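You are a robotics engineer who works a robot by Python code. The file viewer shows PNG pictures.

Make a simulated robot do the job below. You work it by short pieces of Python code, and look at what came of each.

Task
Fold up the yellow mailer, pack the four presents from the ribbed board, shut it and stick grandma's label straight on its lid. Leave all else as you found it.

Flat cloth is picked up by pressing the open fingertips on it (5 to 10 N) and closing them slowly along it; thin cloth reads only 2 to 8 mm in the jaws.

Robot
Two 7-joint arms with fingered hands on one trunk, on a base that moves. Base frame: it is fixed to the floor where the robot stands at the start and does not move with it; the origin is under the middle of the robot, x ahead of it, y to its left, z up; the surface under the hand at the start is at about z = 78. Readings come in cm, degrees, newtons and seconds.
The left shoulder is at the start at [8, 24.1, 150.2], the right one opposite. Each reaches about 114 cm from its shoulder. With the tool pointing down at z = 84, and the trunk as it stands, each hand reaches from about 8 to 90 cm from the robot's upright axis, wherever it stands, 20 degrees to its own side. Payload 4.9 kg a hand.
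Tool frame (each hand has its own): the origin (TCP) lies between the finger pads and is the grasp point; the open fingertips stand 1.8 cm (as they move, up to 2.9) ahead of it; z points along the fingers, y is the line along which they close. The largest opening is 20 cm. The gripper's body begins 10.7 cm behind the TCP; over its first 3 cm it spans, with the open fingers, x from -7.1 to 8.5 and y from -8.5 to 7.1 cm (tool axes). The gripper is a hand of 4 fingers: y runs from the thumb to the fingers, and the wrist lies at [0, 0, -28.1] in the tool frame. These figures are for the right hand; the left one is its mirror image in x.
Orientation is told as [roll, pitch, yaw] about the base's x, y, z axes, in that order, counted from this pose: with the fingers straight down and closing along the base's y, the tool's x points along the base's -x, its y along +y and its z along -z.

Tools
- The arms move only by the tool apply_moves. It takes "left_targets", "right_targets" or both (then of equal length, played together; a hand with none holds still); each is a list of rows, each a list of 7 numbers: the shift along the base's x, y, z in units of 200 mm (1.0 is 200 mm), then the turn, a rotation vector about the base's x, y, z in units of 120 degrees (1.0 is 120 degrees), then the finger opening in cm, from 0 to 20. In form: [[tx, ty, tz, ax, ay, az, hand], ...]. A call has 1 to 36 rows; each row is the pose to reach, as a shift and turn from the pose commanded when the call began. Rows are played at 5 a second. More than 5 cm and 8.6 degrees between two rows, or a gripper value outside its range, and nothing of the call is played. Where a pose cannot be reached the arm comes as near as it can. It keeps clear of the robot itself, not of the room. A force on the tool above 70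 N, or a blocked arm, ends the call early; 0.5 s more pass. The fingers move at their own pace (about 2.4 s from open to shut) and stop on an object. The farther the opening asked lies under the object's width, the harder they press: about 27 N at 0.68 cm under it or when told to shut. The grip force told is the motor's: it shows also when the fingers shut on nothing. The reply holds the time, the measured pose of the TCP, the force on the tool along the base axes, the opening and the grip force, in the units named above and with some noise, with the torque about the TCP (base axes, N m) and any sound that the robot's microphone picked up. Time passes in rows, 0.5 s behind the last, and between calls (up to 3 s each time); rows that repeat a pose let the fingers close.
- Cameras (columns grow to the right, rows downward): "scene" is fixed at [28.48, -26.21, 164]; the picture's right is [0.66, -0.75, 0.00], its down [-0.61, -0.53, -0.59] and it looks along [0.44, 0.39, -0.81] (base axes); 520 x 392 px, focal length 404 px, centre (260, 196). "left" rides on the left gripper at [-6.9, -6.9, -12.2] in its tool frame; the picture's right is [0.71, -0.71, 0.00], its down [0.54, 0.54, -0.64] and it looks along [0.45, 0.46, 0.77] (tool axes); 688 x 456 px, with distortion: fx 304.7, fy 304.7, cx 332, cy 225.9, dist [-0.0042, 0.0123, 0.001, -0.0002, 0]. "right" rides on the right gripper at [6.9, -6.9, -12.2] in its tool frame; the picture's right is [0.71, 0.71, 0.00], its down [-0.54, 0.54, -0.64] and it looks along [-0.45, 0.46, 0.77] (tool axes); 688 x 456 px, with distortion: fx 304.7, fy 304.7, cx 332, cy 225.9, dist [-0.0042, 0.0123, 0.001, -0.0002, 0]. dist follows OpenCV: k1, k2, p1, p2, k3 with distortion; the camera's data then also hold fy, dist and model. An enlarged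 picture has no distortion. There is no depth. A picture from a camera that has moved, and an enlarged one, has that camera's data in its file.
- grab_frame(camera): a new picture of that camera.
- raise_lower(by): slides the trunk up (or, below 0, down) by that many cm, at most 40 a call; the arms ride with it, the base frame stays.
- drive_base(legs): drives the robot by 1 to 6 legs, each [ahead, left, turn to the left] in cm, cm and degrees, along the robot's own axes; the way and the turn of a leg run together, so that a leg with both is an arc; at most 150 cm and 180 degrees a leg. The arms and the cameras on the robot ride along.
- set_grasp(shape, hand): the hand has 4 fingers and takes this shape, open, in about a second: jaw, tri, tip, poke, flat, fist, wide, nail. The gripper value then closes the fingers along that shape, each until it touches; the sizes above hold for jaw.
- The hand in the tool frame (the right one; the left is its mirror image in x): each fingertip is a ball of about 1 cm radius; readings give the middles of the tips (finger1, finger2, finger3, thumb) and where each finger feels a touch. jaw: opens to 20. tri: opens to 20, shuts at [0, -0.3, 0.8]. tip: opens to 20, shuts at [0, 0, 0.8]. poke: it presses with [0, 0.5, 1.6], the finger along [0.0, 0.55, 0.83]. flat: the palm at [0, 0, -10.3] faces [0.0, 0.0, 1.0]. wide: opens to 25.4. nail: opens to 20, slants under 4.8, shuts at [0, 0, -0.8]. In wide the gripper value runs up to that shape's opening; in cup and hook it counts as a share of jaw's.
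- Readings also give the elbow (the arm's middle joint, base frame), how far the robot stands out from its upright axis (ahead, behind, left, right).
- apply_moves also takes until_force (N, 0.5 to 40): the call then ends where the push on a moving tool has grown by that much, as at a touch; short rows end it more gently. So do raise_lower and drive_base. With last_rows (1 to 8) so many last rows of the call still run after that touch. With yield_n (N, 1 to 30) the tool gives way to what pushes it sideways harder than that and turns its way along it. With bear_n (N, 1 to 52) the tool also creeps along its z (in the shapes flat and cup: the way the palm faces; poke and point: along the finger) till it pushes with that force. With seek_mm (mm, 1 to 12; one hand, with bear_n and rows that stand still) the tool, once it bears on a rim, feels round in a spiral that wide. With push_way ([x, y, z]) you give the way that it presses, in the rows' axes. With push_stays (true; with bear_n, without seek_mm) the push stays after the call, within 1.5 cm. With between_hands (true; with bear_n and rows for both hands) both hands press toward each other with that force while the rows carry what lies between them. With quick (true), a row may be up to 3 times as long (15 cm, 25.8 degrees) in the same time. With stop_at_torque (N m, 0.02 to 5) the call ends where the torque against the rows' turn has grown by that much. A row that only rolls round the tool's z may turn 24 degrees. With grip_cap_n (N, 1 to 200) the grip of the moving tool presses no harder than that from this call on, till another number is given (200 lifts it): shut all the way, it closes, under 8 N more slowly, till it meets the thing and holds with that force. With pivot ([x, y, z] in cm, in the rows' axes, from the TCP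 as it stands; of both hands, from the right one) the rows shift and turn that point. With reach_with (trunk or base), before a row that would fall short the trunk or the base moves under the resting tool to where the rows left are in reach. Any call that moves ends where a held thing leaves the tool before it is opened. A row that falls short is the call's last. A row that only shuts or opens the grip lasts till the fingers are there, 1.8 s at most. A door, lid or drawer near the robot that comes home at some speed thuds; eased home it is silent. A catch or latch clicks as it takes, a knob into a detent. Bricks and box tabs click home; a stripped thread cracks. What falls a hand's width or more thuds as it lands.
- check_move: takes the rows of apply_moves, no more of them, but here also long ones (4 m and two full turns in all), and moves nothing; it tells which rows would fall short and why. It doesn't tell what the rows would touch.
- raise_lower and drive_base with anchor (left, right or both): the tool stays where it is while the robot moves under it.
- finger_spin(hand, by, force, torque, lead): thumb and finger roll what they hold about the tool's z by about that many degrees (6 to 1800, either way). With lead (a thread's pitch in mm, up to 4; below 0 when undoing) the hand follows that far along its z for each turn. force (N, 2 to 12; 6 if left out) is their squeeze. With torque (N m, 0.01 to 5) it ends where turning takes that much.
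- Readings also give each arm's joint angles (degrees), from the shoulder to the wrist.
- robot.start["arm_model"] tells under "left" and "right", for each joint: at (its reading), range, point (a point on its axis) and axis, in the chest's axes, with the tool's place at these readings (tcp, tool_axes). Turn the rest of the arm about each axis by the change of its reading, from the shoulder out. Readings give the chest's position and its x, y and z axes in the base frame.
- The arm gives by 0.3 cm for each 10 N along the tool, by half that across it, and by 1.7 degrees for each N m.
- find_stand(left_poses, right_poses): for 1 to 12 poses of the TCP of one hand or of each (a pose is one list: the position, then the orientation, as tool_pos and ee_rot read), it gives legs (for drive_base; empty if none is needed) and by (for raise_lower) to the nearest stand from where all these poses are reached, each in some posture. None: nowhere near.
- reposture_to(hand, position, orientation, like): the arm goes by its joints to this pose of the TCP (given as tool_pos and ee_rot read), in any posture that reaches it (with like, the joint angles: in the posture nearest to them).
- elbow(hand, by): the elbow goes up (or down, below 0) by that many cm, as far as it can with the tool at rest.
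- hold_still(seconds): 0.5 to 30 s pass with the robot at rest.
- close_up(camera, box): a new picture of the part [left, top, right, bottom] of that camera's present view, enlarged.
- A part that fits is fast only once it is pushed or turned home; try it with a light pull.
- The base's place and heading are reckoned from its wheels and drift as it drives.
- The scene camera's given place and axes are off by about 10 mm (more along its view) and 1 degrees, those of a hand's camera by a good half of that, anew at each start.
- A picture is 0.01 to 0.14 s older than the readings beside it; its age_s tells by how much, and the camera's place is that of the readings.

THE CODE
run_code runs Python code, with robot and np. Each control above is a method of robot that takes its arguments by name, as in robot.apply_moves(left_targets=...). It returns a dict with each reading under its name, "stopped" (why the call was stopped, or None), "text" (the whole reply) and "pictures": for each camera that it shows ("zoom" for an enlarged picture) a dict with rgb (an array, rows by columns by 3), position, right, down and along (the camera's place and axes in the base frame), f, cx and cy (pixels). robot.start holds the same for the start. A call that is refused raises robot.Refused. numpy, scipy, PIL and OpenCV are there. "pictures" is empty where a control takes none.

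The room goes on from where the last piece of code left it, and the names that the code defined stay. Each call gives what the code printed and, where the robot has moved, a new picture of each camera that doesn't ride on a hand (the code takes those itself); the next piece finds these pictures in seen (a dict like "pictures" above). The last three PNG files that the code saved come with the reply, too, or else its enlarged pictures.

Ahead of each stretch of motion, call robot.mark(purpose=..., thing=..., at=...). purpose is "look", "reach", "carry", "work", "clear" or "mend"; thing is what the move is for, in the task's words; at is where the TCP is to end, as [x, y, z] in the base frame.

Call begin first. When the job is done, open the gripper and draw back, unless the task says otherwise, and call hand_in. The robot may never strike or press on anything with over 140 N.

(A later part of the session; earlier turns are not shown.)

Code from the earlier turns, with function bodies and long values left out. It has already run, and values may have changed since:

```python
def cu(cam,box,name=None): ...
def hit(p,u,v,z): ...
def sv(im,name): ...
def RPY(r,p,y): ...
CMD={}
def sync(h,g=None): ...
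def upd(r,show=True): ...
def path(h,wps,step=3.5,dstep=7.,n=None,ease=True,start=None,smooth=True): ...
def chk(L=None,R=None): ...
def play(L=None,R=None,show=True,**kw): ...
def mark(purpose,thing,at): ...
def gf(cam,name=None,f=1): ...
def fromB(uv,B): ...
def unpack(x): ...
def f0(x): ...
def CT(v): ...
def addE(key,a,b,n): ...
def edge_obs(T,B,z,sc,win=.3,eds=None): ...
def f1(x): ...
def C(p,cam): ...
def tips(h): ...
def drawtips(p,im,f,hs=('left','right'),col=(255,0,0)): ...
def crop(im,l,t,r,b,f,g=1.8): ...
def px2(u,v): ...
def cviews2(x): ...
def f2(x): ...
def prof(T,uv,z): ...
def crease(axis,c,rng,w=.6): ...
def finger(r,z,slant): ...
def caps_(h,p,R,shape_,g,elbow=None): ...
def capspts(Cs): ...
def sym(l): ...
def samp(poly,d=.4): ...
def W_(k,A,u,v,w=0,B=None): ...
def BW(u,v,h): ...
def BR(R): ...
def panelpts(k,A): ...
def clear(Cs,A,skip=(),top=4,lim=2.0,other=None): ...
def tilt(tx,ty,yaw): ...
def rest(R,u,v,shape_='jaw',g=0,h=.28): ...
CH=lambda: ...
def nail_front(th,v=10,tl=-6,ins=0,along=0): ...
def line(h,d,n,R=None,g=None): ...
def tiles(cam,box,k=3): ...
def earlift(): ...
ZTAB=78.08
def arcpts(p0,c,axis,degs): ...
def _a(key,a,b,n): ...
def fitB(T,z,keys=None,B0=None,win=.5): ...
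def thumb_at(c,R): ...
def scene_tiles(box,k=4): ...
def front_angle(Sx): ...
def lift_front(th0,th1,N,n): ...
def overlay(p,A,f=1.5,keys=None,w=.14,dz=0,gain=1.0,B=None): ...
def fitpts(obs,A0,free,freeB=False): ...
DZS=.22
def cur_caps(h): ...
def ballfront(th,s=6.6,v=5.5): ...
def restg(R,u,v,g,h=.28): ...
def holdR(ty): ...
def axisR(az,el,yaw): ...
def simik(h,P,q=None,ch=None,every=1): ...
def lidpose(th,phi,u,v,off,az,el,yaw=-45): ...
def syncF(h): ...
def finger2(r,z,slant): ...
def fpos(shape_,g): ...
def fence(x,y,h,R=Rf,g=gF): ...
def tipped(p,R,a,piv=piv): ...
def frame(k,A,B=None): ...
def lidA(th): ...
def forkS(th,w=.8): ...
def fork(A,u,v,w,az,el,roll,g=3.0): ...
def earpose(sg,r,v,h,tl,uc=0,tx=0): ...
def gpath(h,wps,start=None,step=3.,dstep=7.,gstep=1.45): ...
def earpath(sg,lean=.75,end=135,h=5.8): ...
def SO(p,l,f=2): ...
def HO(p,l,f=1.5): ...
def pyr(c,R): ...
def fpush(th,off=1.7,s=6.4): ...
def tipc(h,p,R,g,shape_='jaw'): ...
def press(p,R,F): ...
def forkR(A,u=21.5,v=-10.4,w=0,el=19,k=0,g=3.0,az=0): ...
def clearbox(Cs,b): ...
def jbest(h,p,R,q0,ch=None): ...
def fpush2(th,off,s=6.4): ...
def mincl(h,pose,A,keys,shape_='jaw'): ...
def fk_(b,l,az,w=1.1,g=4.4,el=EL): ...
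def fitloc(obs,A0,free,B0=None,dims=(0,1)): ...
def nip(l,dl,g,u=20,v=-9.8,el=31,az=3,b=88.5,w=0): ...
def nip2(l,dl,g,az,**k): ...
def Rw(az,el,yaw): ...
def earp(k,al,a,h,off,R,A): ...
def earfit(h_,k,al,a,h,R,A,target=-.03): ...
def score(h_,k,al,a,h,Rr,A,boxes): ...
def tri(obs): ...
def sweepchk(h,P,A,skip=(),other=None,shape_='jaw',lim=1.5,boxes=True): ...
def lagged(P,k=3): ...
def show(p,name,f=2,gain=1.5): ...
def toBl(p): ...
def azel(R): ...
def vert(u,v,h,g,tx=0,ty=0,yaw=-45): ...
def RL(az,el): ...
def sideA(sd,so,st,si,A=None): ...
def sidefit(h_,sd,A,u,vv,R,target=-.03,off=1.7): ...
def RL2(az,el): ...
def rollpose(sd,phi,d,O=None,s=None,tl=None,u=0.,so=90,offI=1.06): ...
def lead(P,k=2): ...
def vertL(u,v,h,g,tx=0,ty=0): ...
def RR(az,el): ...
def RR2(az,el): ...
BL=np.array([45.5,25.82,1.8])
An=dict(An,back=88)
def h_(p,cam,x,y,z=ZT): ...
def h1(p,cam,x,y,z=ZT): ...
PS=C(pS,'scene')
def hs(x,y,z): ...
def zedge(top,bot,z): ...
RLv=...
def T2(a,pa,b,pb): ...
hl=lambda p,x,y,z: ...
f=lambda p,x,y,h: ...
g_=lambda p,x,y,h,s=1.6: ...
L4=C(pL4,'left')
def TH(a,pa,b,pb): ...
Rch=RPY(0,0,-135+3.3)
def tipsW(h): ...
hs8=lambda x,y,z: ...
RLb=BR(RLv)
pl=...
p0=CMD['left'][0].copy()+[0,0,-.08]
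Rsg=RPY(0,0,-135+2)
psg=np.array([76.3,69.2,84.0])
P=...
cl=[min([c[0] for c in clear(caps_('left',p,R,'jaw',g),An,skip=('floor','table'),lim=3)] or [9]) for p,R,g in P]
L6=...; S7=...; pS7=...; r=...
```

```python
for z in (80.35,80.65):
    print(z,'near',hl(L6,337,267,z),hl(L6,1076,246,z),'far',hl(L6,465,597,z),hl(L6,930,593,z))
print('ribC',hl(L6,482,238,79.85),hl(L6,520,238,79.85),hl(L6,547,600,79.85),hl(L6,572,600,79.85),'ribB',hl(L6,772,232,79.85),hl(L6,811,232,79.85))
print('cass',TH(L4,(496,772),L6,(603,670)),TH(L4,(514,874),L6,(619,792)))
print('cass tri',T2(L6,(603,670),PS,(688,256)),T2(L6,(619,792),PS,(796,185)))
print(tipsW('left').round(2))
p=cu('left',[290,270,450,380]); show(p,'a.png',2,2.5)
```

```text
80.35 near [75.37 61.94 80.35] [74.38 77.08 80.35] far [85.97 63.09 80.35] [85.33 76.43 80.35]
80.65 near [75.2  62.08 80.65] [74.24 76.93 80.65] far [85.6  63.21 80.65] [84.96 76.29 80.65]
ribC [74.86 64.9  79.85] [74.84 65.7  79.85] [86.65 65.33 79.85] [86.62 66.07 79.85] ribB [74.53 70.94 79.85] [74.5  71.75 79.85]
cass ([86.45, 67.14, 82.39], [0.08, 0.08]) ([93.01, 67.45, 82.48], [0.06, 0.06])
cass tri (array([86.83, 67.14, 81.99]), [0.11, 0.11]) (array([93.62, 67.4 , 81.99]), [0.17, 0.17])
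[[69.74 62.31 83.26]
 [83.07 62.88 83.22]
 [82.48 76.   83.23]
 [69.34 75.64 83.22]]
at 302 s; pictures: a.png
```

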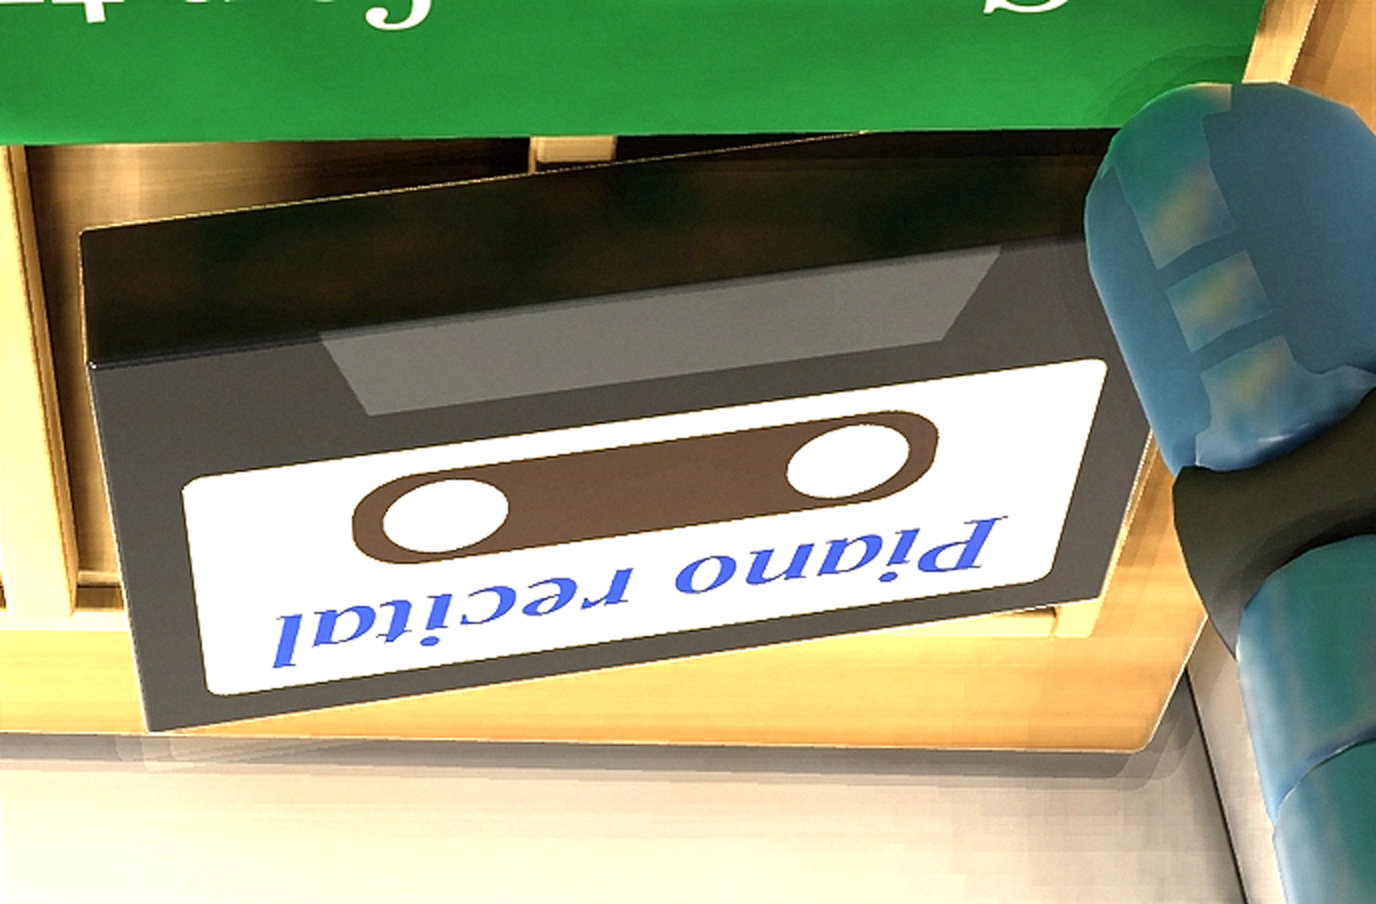

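```python
sync('left',16.8); Rsg=RPY(0,0,-135+3.3); nb=np.array([np.cos(np.radians(3.3)),np.sin(np.radians(3.3))]); cb=np.array([79.88,69.55])
P=[(np.r_[cb+nb*(5.22+d-6.64),z],Rsg,16.8) for d,z in ((-1.7,83.3),(-1.2,82.7),(-.7,82.4),(-.2,82.33),(.3,82.3),(.7,82.1),(1.0,81.75),(1.12,81.4),(1.12,81.1),(1.12,80.85))]
mark('reach','songbook (present)',P[-1][0])
r=play(P,None,until_force=8)
print(tipsW('left').round(2))
pl=gf('left'); show(pl,'a.png',1.5,1.8); p=cu('scene',[100,40,200,120]); show(p,'b.png',1.5,1.7)
```

```text
t 305.7 stopped: None | left joints allow a turn about the tool's z of: [110.0, -250.0]
   L [79.51, 69.62, 80.74] [0.0, 0.1, -132.0] F [0.2, 1.0, -0.8] op 16.5 gf 0.0 q [1, 36, 34, 38, -21, -71, -65] el [44, 56, 126]
   R [54.12, 1.74, 97.95] [50.7, 37.5, -24.9] F [0.7, 0.2, -0.1] op 0.0 gf 27.3 q [-77, -32, 77, 88, 92, -89, -55] el [14, -19, 122]
[[73.12 62.62 79.94]
 [86.45 63.35 79.95]
 [85.7  76.46 80.01]
 [72.57 75.94 79.95]]
at 306 s; pictures: scene, a.png, b.png
```

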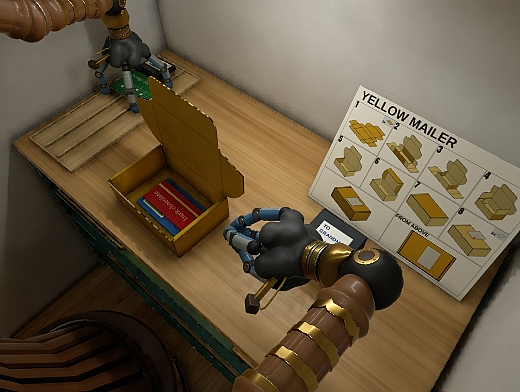

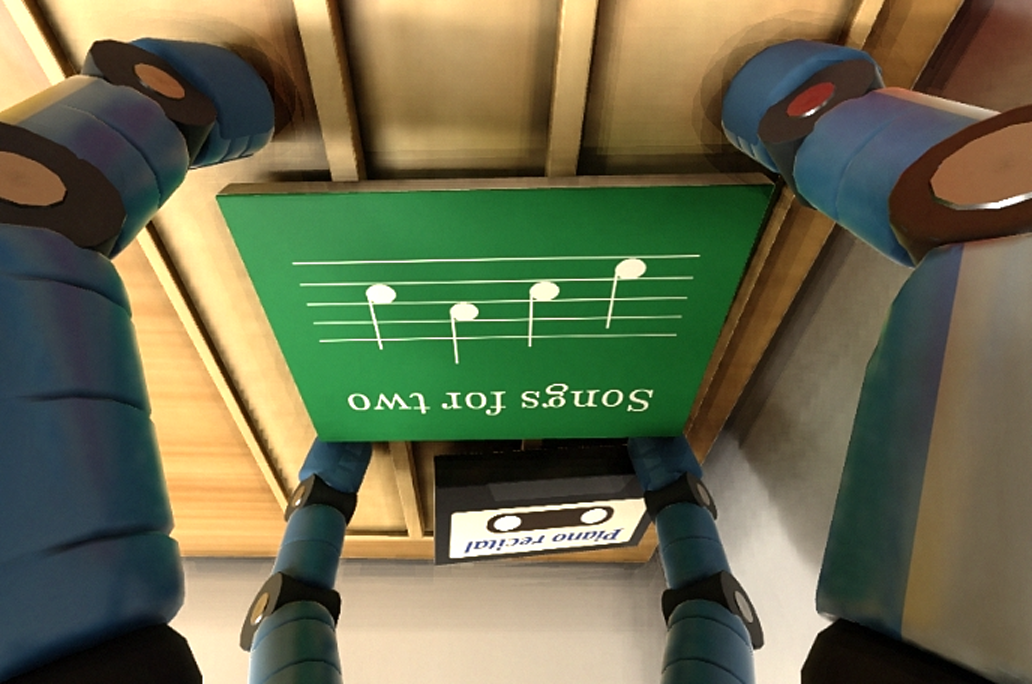

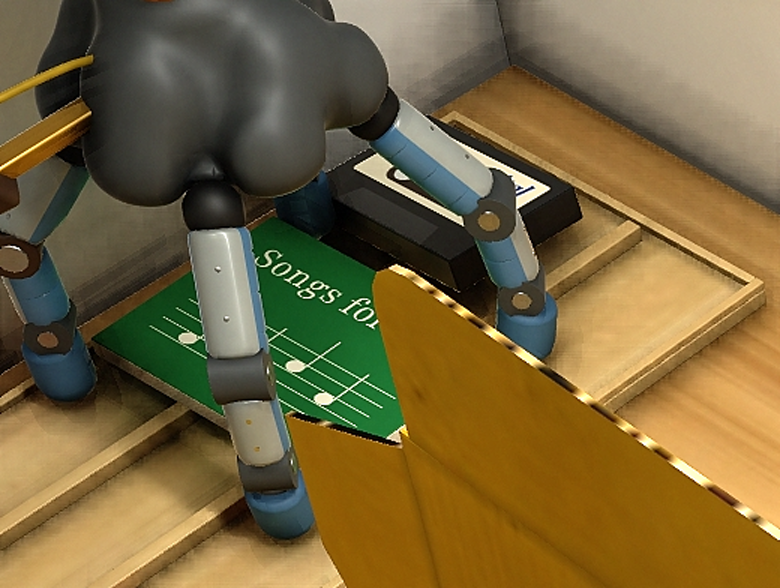

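```python
p0=CMD['left'][0].copy()+[0.1,0,0.05]
r=play([(p0,Rsg,0)]*7,None,grip_cap_n=12)
if r['left_grasp_force']>8:
    mark('carry','songbook into the mailer',BW(0,0,3.4))
    r=play([(p0+[-.15*z,0,z],Rsg,0) for z in (.3,.9,1.8,2.8)],None)
print(tipsW('left').round(2))
pl=gf('left'); show(pl,'a.png',1.5,1.8); pS9=cu('scene',[100,40,200,120]); show(pS9,'b.png',2,1.7)
```

```text
t 307.6 stopped: None | left_mean force: [0.32, -0.76, 0.08] / left_touch: [[-7.69, 0.24, 0.84], [-0.07, 7.7, 0.92], [7.68, -0.28, 0.79], [0.47, -7.91, 0.66]] / right_mean force: [0.0, -0.08, -0.19] / left joints allow a turn about the tool's z of: [110.0, -250.0]
   L [79.84, 69.63, 80.86] [0.0, 0.1, -132.1] F [0.6, -1.1, 0.2] op 14.53 gf 12.3 q [1, 36, 34, 38, -20, -71, -65] el [44, 56, 126]
   R [54.13, 1.72, 97.94] [50.7, 37.5, -24.9] F [-0.7, 0.1, 0.2] op 0.0 gf 27.1 q [-77, -32, 77, 88, 92, -89, -55] el [14, -19, 122]
t 308.9 stopped: None | left_touch: [[-7.61, 0.34, 0.9], [-0.13, 7.74, 0.84], [7.57, -0.31, 0.92], [0.52, -8.0, 0.59]] / left joints allow a turn about the tool's z of: [110.0, -250.0]
   L [79.12, 69.73, 83.62] [0.0, 0.1, -132.0] F [0.0, -0.6, -1.3] op 14.52 gf 12.5 q [-2, 33, 34, 48, -19, -77, -66] el [42, 55, 125]
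   R [54.13, 1.73, 97.94] [50.7, 37.5, -24.9] F [0.3, 0.6, -0.4] op 0.0 gf 26.5 q [-77, -33, 77, 88, 92, -89, -55] el [14, -19, 122]
[[73.5  63.84 82.78]
 [85.28 64.54 82.76]
 [84.66 75.63 82.7 ]
 [72.75 75.44 82.81]]
at 309 s; pictures: scene, a.png, b.png
```

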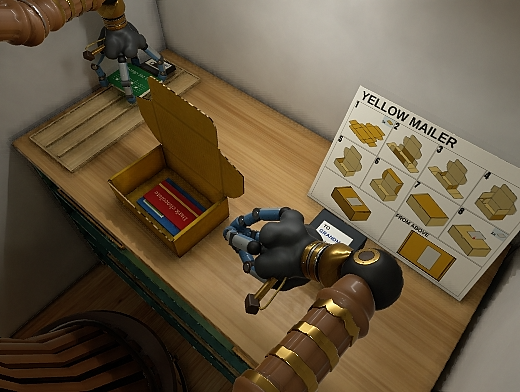

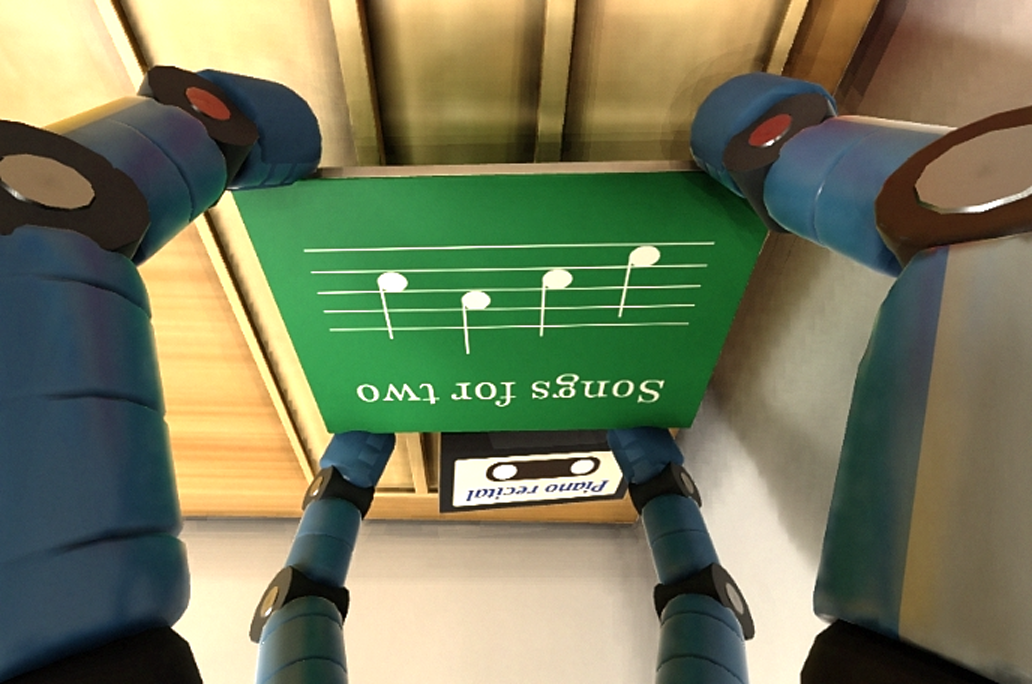

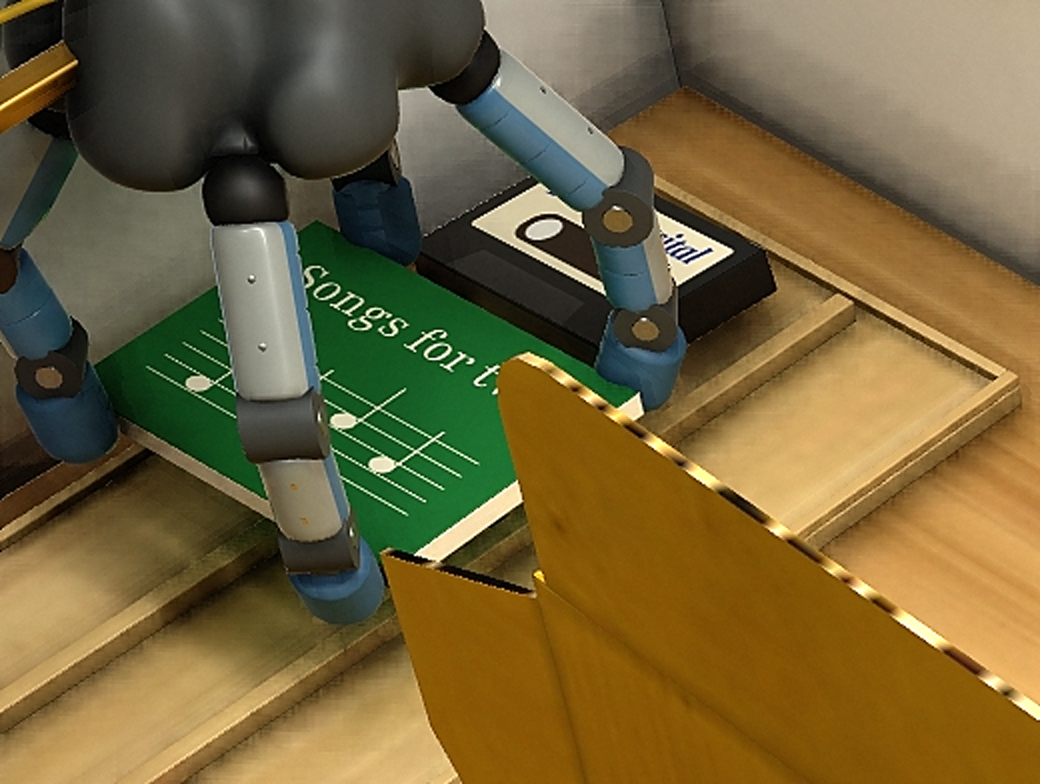

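```python
sync('left',0)
P=path('left',[(np.array([74,68.3,86.3]),Rsg,0),(np.array([64.5,65,88.6]),RPY(0,0,-133.5),0),(np.array([58,57.5,90.]),RPY(0,0,-135.5),0),(BW(-1.6,20,12.3),RLb,0),(BW(-1.0,5,12.3),RLb,0),(BW(-.65,0.6,10.8),RLb,0),(BW(-.3,0,7.5),RLb,0),(BW(-.2,0,4.7),RLb,0)],step=3.5)
P+=[(BW(-.2,0,3.8),RLb,0),(BW(-.2,0,3.42),RLb,0)]
cl=[min([c[0] for c in clear(caps_('left',p,R,'jaw',14.6),An,skip=('floor','table'),lim=3)] or [9]) for p,R,g in P]; print(cl)
if min(cl)>0.15:
    r=play(P,None)
    pl=gf('left'); show(pl,'a.png',1.5,2.2)
```

```text
[9, 9, 9, 9, 9, 9, 9, 9, 9, 2.5, 1.2, 1.9, 2.0, 1.9, 1.5, 1.5, 1.5, 1.4, 1.1, 0.8, 0.6, 0.4, 0.4, 0.4]
t 314.2 stopped: None | left_touch: [[-7.73, 0.36, 0.84], [-0.18, 7.7, 0.7], [7.58, -0.22, 0.85], [0.51, -7.95, 0.7]] / left joints allow a turn about the tool's z of: [150.0, -190.0]
   L [56.65, 28.42, 81.55] [-0.2, 0.2, -137.3] F [0.1, -0.8, -1.8] op 14.59 gf 12.7 q [-38, 4, 7, 83, -1, -87, -17] el [21, 49, 116]
   R [54.13, 1.71, 97.93] [50.7, 37.5, -24.9] F [-0.3, 0.4, 1.1] op 0.0 gf 27.3 q [-78, -32, 77, 88, 92, -89, -55] el [14, -19, 122]
at 314 s; pictures: scene, a.png
```

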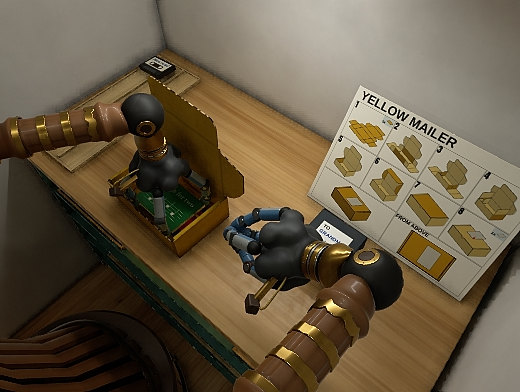

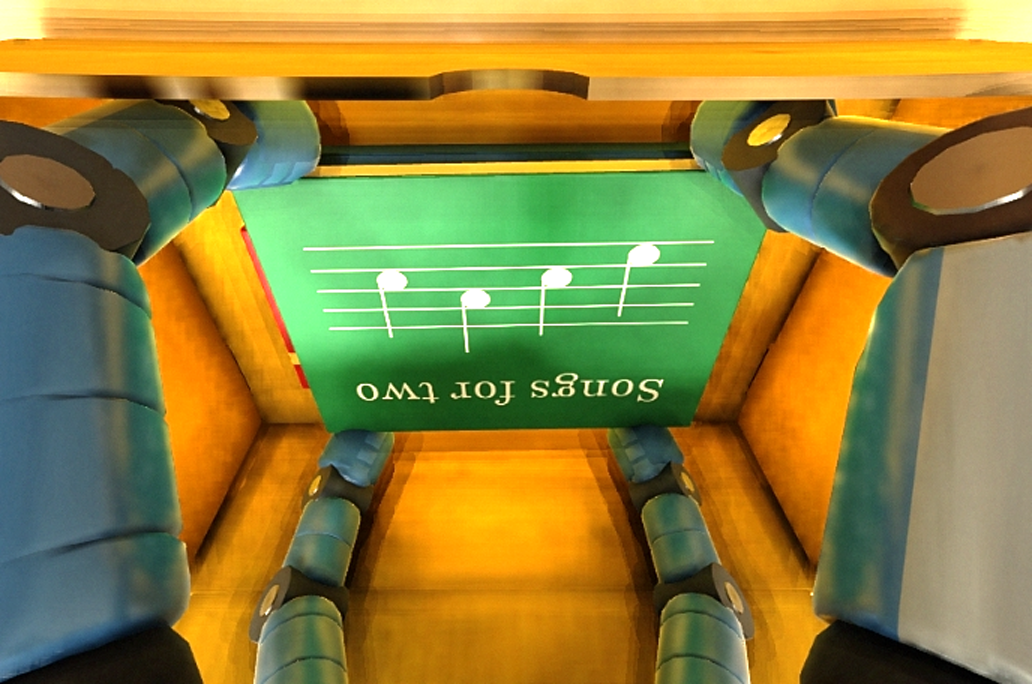

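```python
pS10=cu('scene',[130,45,200,98]); S10=C(pS10,'scene'); show(pS10,'a.png',2,2.2)
```

```text
at 314 s; pictures: a.png
```

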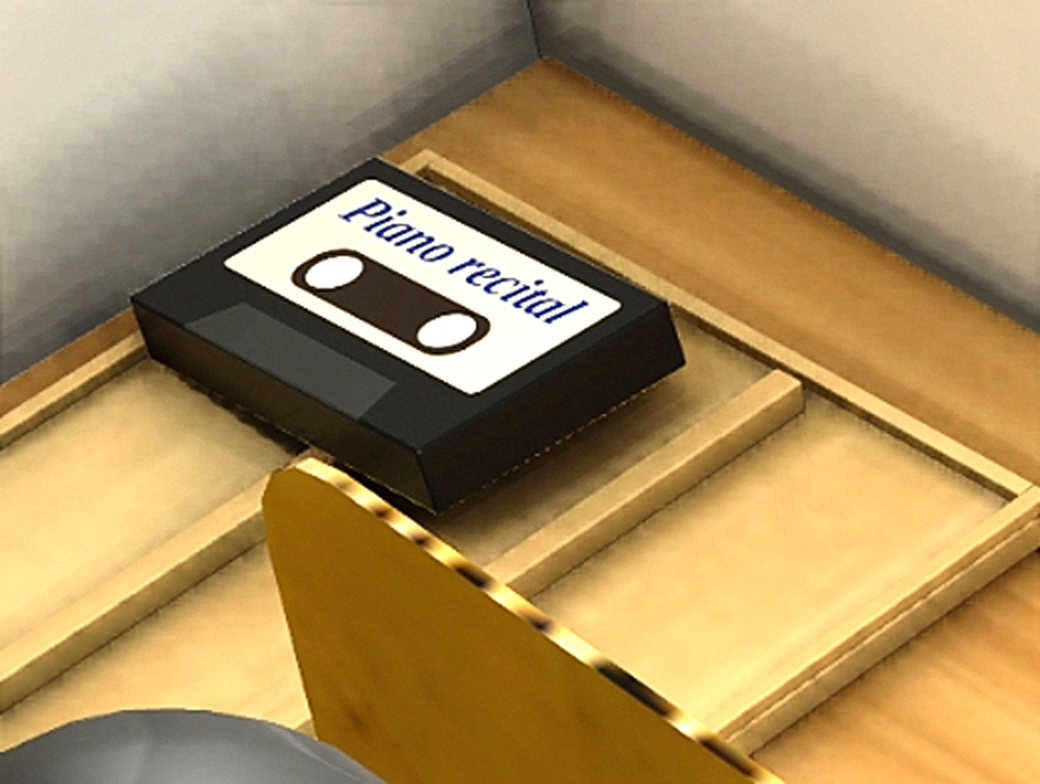

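```python
hs10=lambda x,y,z: (hit(S10,x/2,y/2,z+DZS)-[0,0,DZS]).round(2)
print('corner',hs10(541,57,ZTAB),'wall line',hs10(0,388,ZTAB),hs10(385,150,ZTAB))
Q=np.array([hs10(130,299,80.45),hs10(376,157,80.45),hs10(668,304,82.0),hs10(417,452,82.0)]); print(Q,[round(float(np.linalg.norm(Q[i]-Q[i-1])),2) for i in range(4)],Q.mean(0))
print('bottoms',hs10(152,359,78.77),hs10(436,514,80.32),hs10(686,365,80.32))
print('far rim',hs10(430,165,79.1),hs10(1010,497,79.1),'rib C end',hs10(790,373,79.55))
print('yaw',np.degrees(np.arctan2(*(Q[1]-Q[0])[[1,0]])),np.degrees(np.arctan2(*(Q[2]-Q[3])[[1,0]])),np.degrees(np.arctan2(*(Q[0]-Q[3])[[1,0]]))-90)
for cz in (160,154,150,147):
    ch=CH().copy(); ch[2]=cz; print(cz)
    simik('left',[(np.array(p,float),RPY(0,0,-137),11) for p in [(76,68,92),(89.8,72.4,81.3+160-cz),]],q=np.array([-6,28,36,58,-16,-81,-68.]))
    simik('left',[(np.array(p,float),RPY(0,0,-137),11) for p in [(89.8,72.4,81.3),]],ch=ch,q=np.array([1,36,34,38,-21,-71,-65.]))
```

```text
corner [100.97  80.89  78.08] wall line [84.64 80.67 78.08] [96.14 80.9  78.08]
[[86.92 77.99 80.45]
 [93.92 77.84 80.45]
 [93.32 66.96 82.  ]
 [86.4  67.22 82.  ]] [10.89, 7.0, 11.01, 6.92] [90.14   72.5025 81.225 ]
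bottoms [87.06 78.03 78.77] [86.5  67.24 80.32] [93.48 66.98 80.32]
far rim [95.62 78.37 79.1 ] [95.94 59.51 79.1 ] rib C end [95.41 65.88 79.55]
yaw -1.2275788321344745 -2.151719472052917 -2.764223410301483
160
   0 [76. 68. 92.] [ -8  27  35  71 -15 -93 -72] 0.0 [ 38.  52. 122.]
   1 [89.8 72.4 81.3] [ 13  50  15  11 -13 -56 -64] 5.1 [ 51.  62. 135.]
   1 [89.8 72.4 81.3] [ 13  50  15  11 -13 -56 -64] 5.1 [ 51.  62. 135.]
   0 [89.8 72.4 81.3] [ 12  51  26  11 -22 -55 -65] 5.1 [ 51.  62. 135.]
   0 [89.8 72.4 81.3] [ 12  51  26  11 -22 -55 -65] 5.1 [ 51.  62. 135.]
154
   0 [76. 68. 92.] [ -8  27  35  71 -15 -93 -72] 0.0 [ 38.  52. 122.]
   1 [89.8 72.4 87.3] [ 12  54  23  11 -21 -62 -64] 2.6 [ 52.  62. 137.]
   1 [89.8 72.4 87.3] [ 12  54  23  11 -21 -62 -64] 2.6 [ 52.  62. 137.]
   0 [89.8 72.4 81.3] [ 12  55  25  11 -22 -62 -64] 2.6 [ 52.  62. 131.]
   0 [89.8 72.4 81.3] [ 12  55  25  11 -22 -62 -64] 2.6 [ 52.  62. 131.]
150
   0 [76. 68. 92.] [ -8  27  35  71 -15 -93 -72] 0.0 [ 38.  52. 122.]
   1 [89.8 72.4 91.3] [ 12  57  27  11 -24 -66 -65] 1.1 [ 53.  63. 139.]
   1 [89.8 72.4 91.3] [ 12  57  27  11 -24 -66 -65] 1.1 [ 53.  63. 139.]
   0 [89.8 72.4 81.3] [ 12  57  26  11 -23 -66 -64] 1.0 [ 53.  63. 129.]
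   0 [89.8 72.4 81.3] [ 12  57  26  11 -23 -66 -64] 1.0 [ 53.  63. 129.]
147
   0 [76. 68. 92.] [ -8  27  35  71 -15 -93 -72] 0.0 [ 38.  52. 122.]
   1 [89.8 72.4 94.3] [ 11  57  27  16 -24 -71 -66] 0.1 [ 53.  62. 139.]
   1 [89.8 72.4 94.3] [ 11  57  27  16 -24 -71 -66] 0.1 [ 53.  62. 139.]
   0 [89.8 72.4 81.3] [ 11  58  29  15 -26 -71 -66] 0.0 [ 53.  62. 126.]
   0 [89.8 72.4 81.3] [ 11  58  29  15 -26 -71 -66] 0.0 [ 53.  62. 126.]
at 314 s; pictures: none, as the robot has not moved
```

```python
sync('left',0); p0=CMD['left'][0].copy()+[0,0,-.1]
Rca=RPY(0,0,-135-2); pmid=np.array([78.5,68.3,87.5])
P=[(p0,RLb,16.2)]*4+path('left',[(BW(-.25,0,6.3),RLb,16.0),(BW(-.6,.6,10.8),RLb,13),(BW(-1.1,5,12.3),RLb,11),(BW(-1.4,22,12.2),RLb,11),(np.array([61,61,89.5]),Rca,11),(np.array([69,66,88.6]),Rca,11.4),(pmid,Rca,11.4)],start=(p0,RLb,16.2),step=3.8)
cl=[min([c[0] for c in clear(caps_('left',p,R,'jaw',g),An,skip=('floor','table'),lim=3)] or [9]) for p,R,g in P]; print(cl)
mark('reach','cassette (present), after letting go of the songbook',[90,72.2,81.3])
r=play(P,None)
r=robot.raise_lower(by=-16,anchor='both'); upd(r); print(r['chest position'])
pL7=cu('left',[200,150,480,400]); L7=C(pL7,'left'); show(pL7,'a.png',2,1.8)
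```

```text
[0.2, 0.2, 0.2, 0.2, 0.4, 0.7, 1.0, 1.5, 1.9, 1.9, 1.9, 2.2, 2.2, 2.1, 1.7, 9, 9, 9, 9, 9, 9, 9, 9, 9]
t 319.4 stopped: None | left joints allow a turn about the tool's z of: [110.0, -260.0]
   L [78.35, 68.38, 87.32] [-0.1, -0.3, -136.9] F [-0.2, -0.6, 0.1] op 11.31 gf 0.1 q [-6, 30, 35, 59, -17, -85, -71] el [40, 53, 123]
   R [54.16, 1.76, 97.92] [50.7, 37.5, -24.9] F [0.6, -0.1, 0.3] op 0.0 gf 26.7 q [-77, -32, 77, 88, 92, -89, -55] el [14, -19, 122]
t 322.4 stopped: None | 
   L [78.48, 68.38, 87.49] [0.0, 0.0, -136.9] F [0.1, -0.5, -0.5] op 11.31 gf 0.1 q [-10, 32, 35, 80, -18, -106, -74] el [41, 51, 108]
   R [54.11, 1.7, 98.0] [50.7, 37.5, -24.9] F [0.5, -0.3, 0.7] op 0.0 gf 27.4 q [-76, -38, 83, 108, 98, -93, -36] el [13, -22, 108]
[7.38, 28.86, 144.27]
at 322 s; pictures: scene, a.png
```

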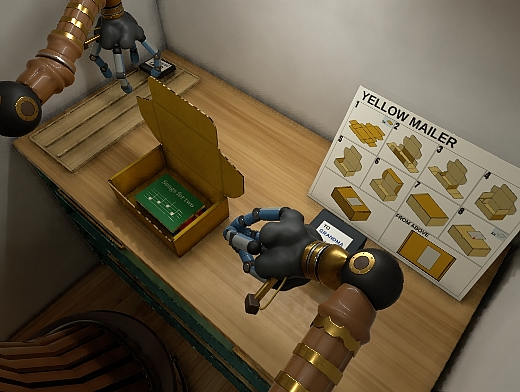

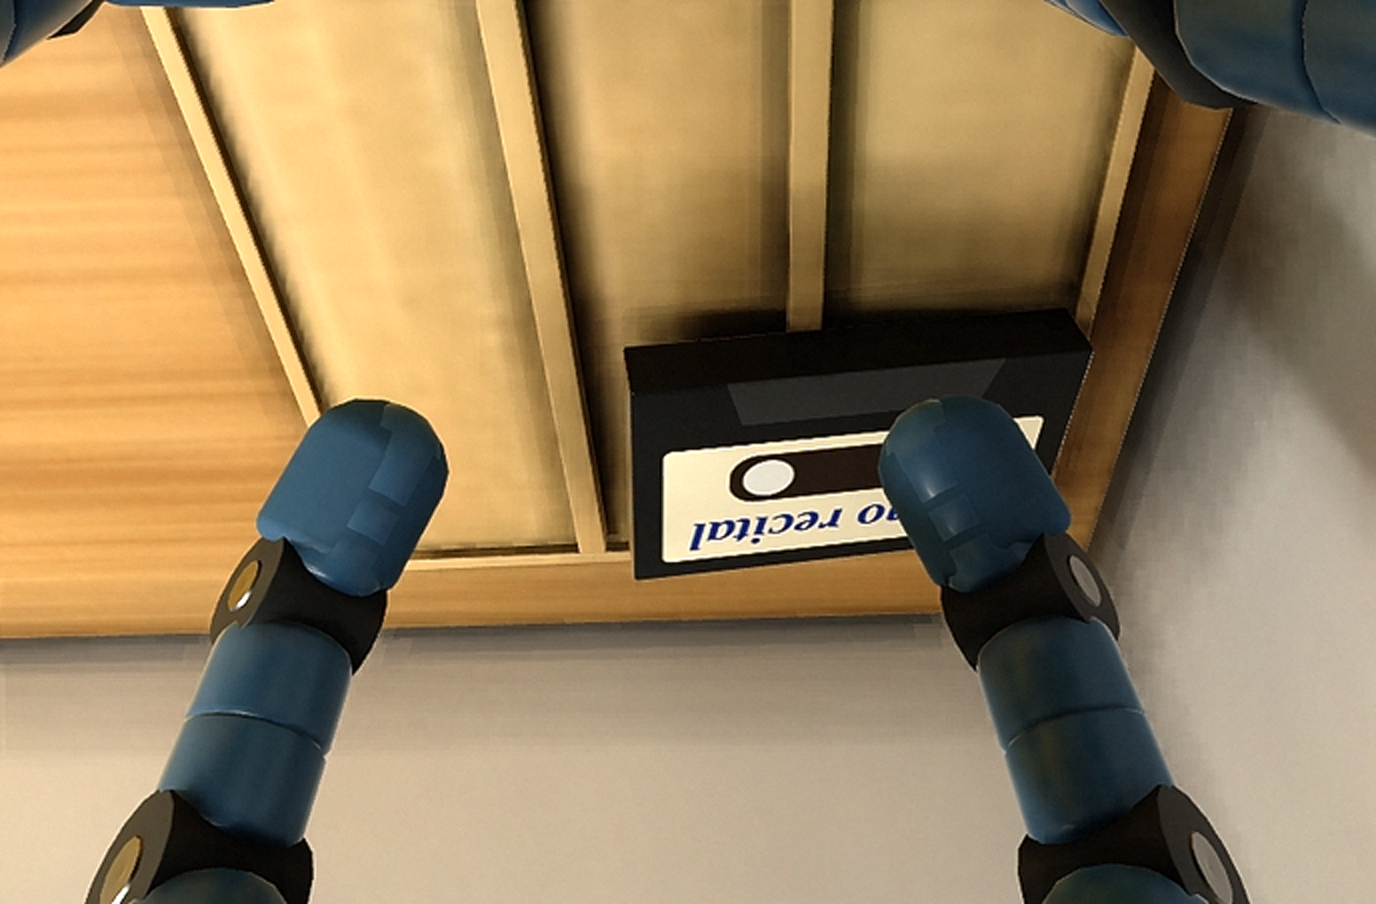

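```python
print(T2(L7,(631,393),S10,(417,452)),T2(L7,(635,579),S10,(668,304)),T2(L7,(1094,349),S10,(130,299)))
print('bottom',T2(L7,(624,348),S10,(436,514)),T2(L7,(1068,309),S10,(152,359)))
print('table left edge',hl(L7,1228,112,ZTAB+.3),hl(L7,1095,520,ZTAB+.3),'back edge',hl(L7,10,638,ZTAB+.3),hl(L7,930,613,ZTAB+.3))
print('rim',hl(L7,1156,70,79.4),hl(L7,1096,330,79.4))
pc=np.array([90.1,72.25,81.3])
P=path('left',[(np.array([86.5,71.3,86.2]),Rca,11.6),(np.array([89.7,72.2,84.7]),Rca,11.6),(pc+[0,0,1.2],Rca,11.6)],step=3.0)+[(pc+[0,0,.4],Rca,11.6),(pc,Rca,11.6)]
print(chk(P,None)['text']); o=simik('left',P,every=3)
```

```text
(array([86.71, 67.57, 81.81]), [0.14, 0.14]) (array([93.61, 67.28, 81.88]), [0.16, 0.16]) (array([87.32, 78.53, 80.18]), [0.17, 0.17])
bottom (array([86.7 , 67.39, 80.32]), [0.16, 0.16]) (array([87.36, 78.37, 78.65]), [0.19, 0.19])
table left edge [82.18 80.98 78.38] [96.48 81.09 78.38] back edge [101.27  45.75  78.38] [101.18  76.66  78.38]
rim [80.47 78.63 79.4 ] [87.66 78.94 79.4 ]
check: every row is in reach
left fingertips at the last pose, as now bent (base frame): [[85.3, 67.8, 80.4], [94.7, 67.4, 80.4], [94.9, 76.8, 80.4], [85.6, 77.1, 80.4]]
every row is in reach
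left fingertips at the last pose, as now bent (base frame): [[85.3, 67.8, 80.4], [94.7, 67.4, 80.4], [94.9, 76.8, 80.4], [85.6, 77.1, 80.4]]
   0 [80.4 69.1 87.4] [  -7   35   35   74  -20 -104  -74] 0.0 [ 43.  52. 110.]
   3 [88.  71.7 85.8] [  1  47  33  50 -23 -92 -72] 0.0 [ 50.  56. 116.]
   6 [90.1 72.2 81.7] [  6  53  31  31 -25 -81 -69] 0.0 [ 52.  59. 120.]
   7 [90.1 72.2 81.3] [  6  53  31  30 -25 -80 -69] 0.0 [ 52.  59. 120.]
at 322 s; pictures: scene
```

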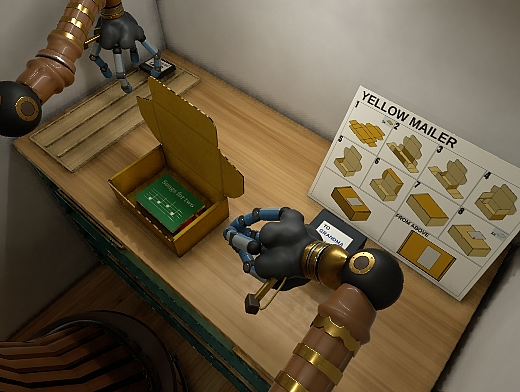

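```python
sync('left',11.4); Rca=RPY(0,0,-136.8); pc=np.array([90.2,72.3,81.2])
P=path('left',[(np.array([86.5,71.0,86.2]),Rca,11.4),(np.array([89.8,72.1,84.8]),Rca,11.4),(pc+[0,0,2.6],Rca,11.4)],step=2.8)
r=play(P,None)
print(tipsW('left').round(2))
sync('left',11.4)
pL8=cu('left',[150,70,510,330]); L8=C(pL8,'left'); show(pL8,'a.png',2,2.0); p=cu('scene',[120,20,200,98]); show(p,'b.png',1.5,1.8)
```

```text
t 324.0 stopped: None | left joints allow a turn about the tool's z of: [110.0, -250.0]
   L [90.18, 72.2, 83.65] [-0.3, -0.2, -136.9] F [0.5, 0.2, -0.3] op 11.31 gf 0.1 q [4, 52, 31, 38, -24, -86, -70] el [52, 58, 119]
   R [54.09, 1.74, 97.96] [50.7, 37.5, -24.9] F [-0.2, 0.4, 0.6] op 0.0 gf 26.7 q [-76, -38, 83, 108, 98, -93, -36] el [13, -22, 109]
[[85.31 67.71 82.93]
 [94.74 67.31 82.85]
 [95.04 76.7  82.88]
 [85.62 77.   82.85]]
at 324 s; pictures: scene, a.png, b.png
```

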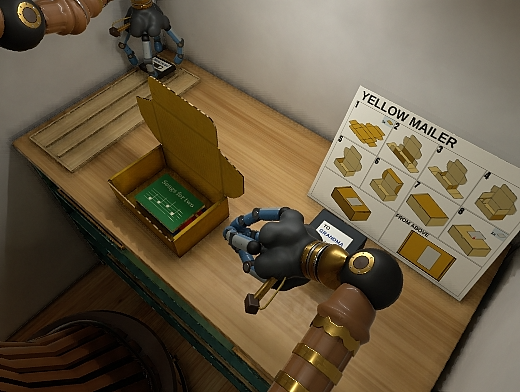

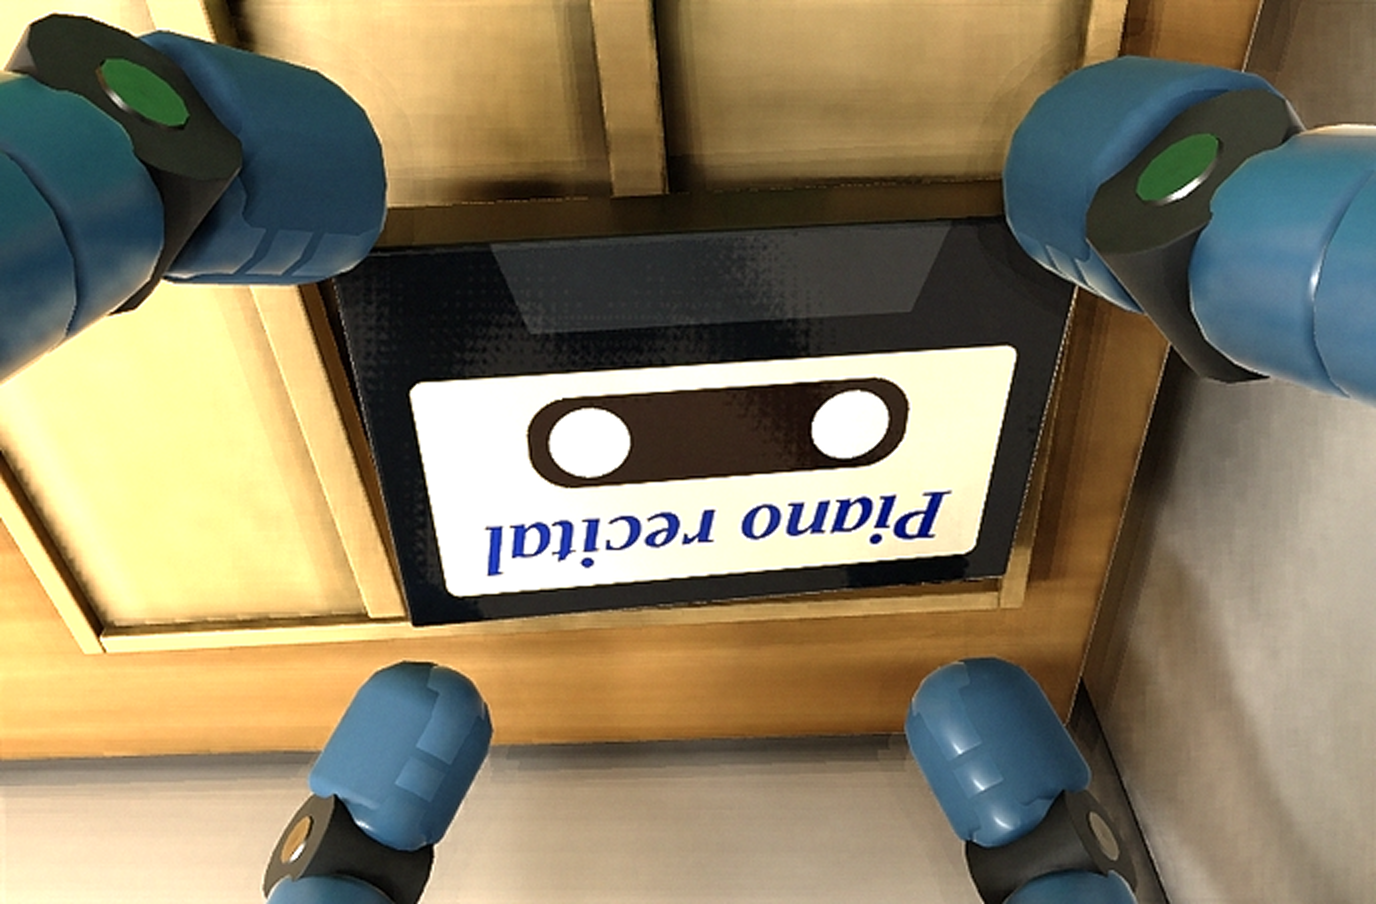

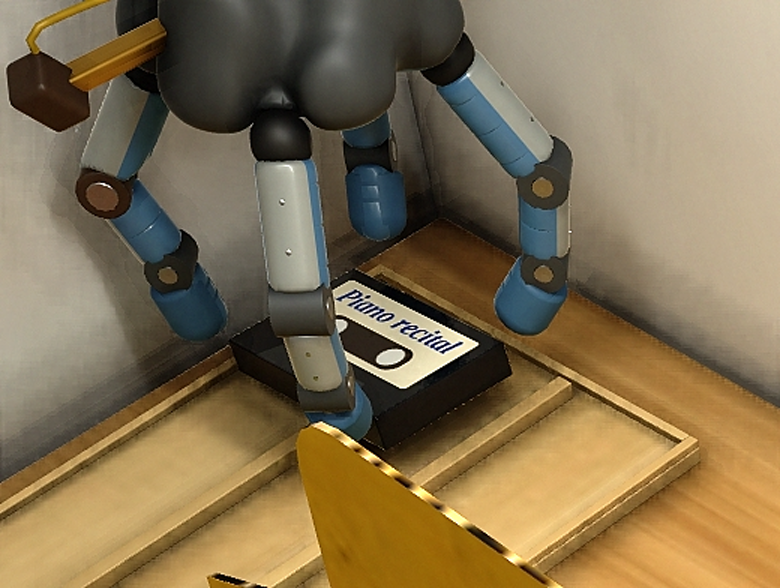

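```python
print(hl(L8,412,626,82.15),hl(L8,335,280,82.15),hl(L8,390,247,82.0),hl(L8,1000,214,80.75),hl(L8,1004,574,80.65))
pc=np.array([90.25,72.45,81.2]); p0=CMD['left'][0].copy()
P=[(p0+(pc-p0)*s,Rca,11.4) for s in (.2,.4,.6,.78,.92,1)]
r=play(P,None,until_force=6)
print(tipsW('left').round(2))
if not r['stopped']:
    r=play([(pc,Rca,0)]*7,None,grip_cap_n=12)
    print(tipsW('left').round(2))
pl=gf('left'); show(pl,'a.png',1.5,2.0); p=cu('scene',[120,20,200,98]); show(p,'b.png',1.5,1.8)
```

```text
[93.48 67.32 82.15] [86.95 67.62 82.15] [86.57 68.43 82.  ] [86.96 76.98 80.75] [94.01 78.09 80.65]
t 325.9 stopped: None | left joints allow a turn about the tool's z of: [110.0, -240.0]
   L [90.31, 72.59, 81.21] [0.4, -0.1, -136.9] F [-0.1, -0.3, -0.1] op 11.31 gf 0.0 q [6, 53, 30, 31, -24, -80, -69] el [52, 59, 120]
   R [54.11, 1.73, 97.95] [50.7, 37.5, -24.9] F [-0.3, -0.8, 0.4] op 0.0 gf 27.4 q [-76, -38, 83, 108, 98, -93, -36] el [13, -22, 109]
[[85.45 68.09 80.48]
 [94.88 67.69 80.49]
 [95.17 77.08 80.45]
 [85.75 77.38 80.33]]
t 328.5 stopped: None | left_mean force: [0.0, 0.11, 0.24] / left_touch: [[-5.09, 0.25, 0.67], [-0.02, 5.08, 0.77], [5.17, -0.13, 0.81], [0.51, -5.32, 0.79]] / right_mean force: [-0.17, -0.18, 0.16] / left joints allow a turn about the tool's z of: [110.0, -250.0]
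   L [90.29, 72.68, 81.32] [0.4, -0.1, -136.9] F [0.1, 0.1, 0.1] op 9.62 gf 12.0 q [6, 53, 30, 32, -23, -81, -69] el [52, 59, 120]
   R [54.11, 1.74, 97.94] [50.7, 37.5, -24.9] F [0.2, -0.1, 0.4] op 0.0 gf 27.8 q [-76, -38, 83, 108, 98, -93, -36] el [13, -22, 109]
[[86.12 69.18 80.64]
 [94.2  68.85 80.68]
 [94.65 76.44 80.63]
 [86.29 76.9  80.51]]
at 329 s; pictures: scene, a.png, b.png
```

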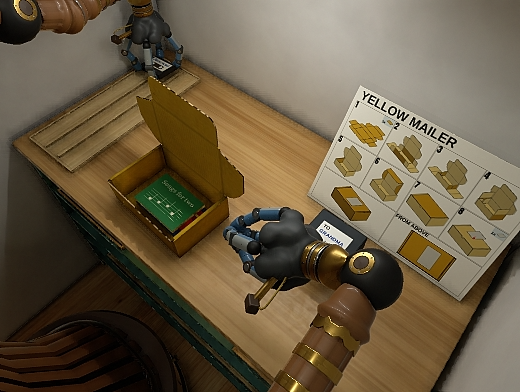

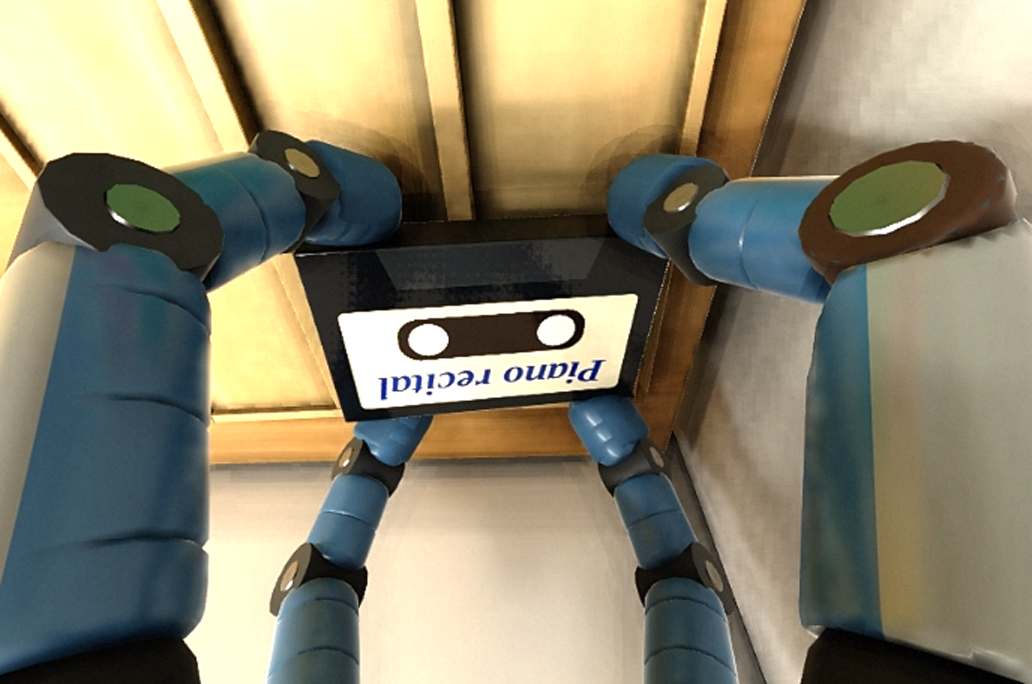

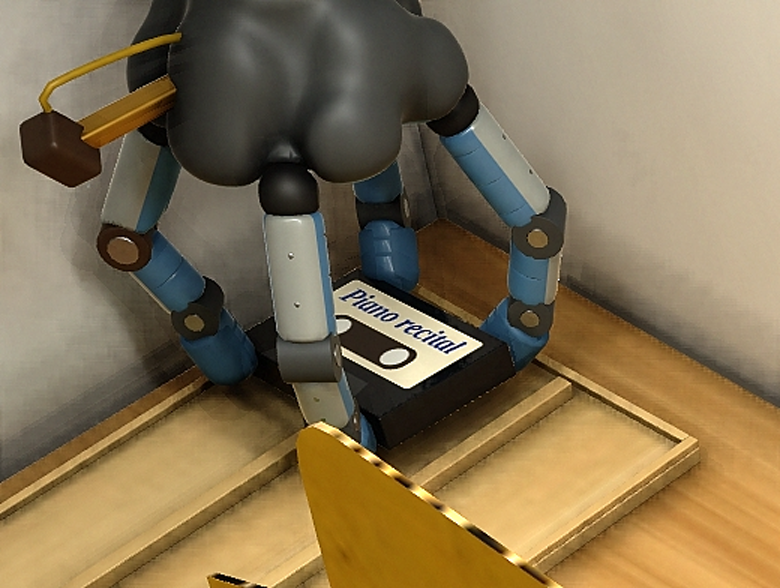

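```python
sync('left',0); p0=CMD['left'][0].copy(); R0=CMD['left'][1]
mark('carry','cassette into the mailer',BW(0,0,5))
r=play([(p0+[-.25*z,-.12*z,z],Rca,0) for z in (.25,.7,1.4,2.3)],None)
pl=gf('left'); show(pl,'a.png',1.5,2.0); p=cu('scene',[120,20,200,98]); show(p,'b.png',1.5,1.8)
```

```text
t 329.8 stopped: None | left_touch: [[-5.06, 0.22, 0.7], [-0.14, 5.05, 0.7], [5.19, -0.15, 0.81], [0.49, -5.3, 0.82]] / left joints allow a turn about the tool's z of: [110.0, -250.0]
   L [89.58, 72.21, 83.66] [0.3, 0.3, -136.4] F [-0.1, -0.3, -0.9] op 9.62 gf 12.2 q [3, 49, 31, 42, -22, -87, -70] el [51, 57, 118]
   R [54.1, 1.72, 97.94] [50.7, 37.5, -24.9] F [0.5, -1.0, 0.0] op 0.0 gf 26.9 q [-76, -38, 83, 108, 98, -93, -36] el [13, -22, 109]
at 330 s; pictures: scene, a.png, b.png
```

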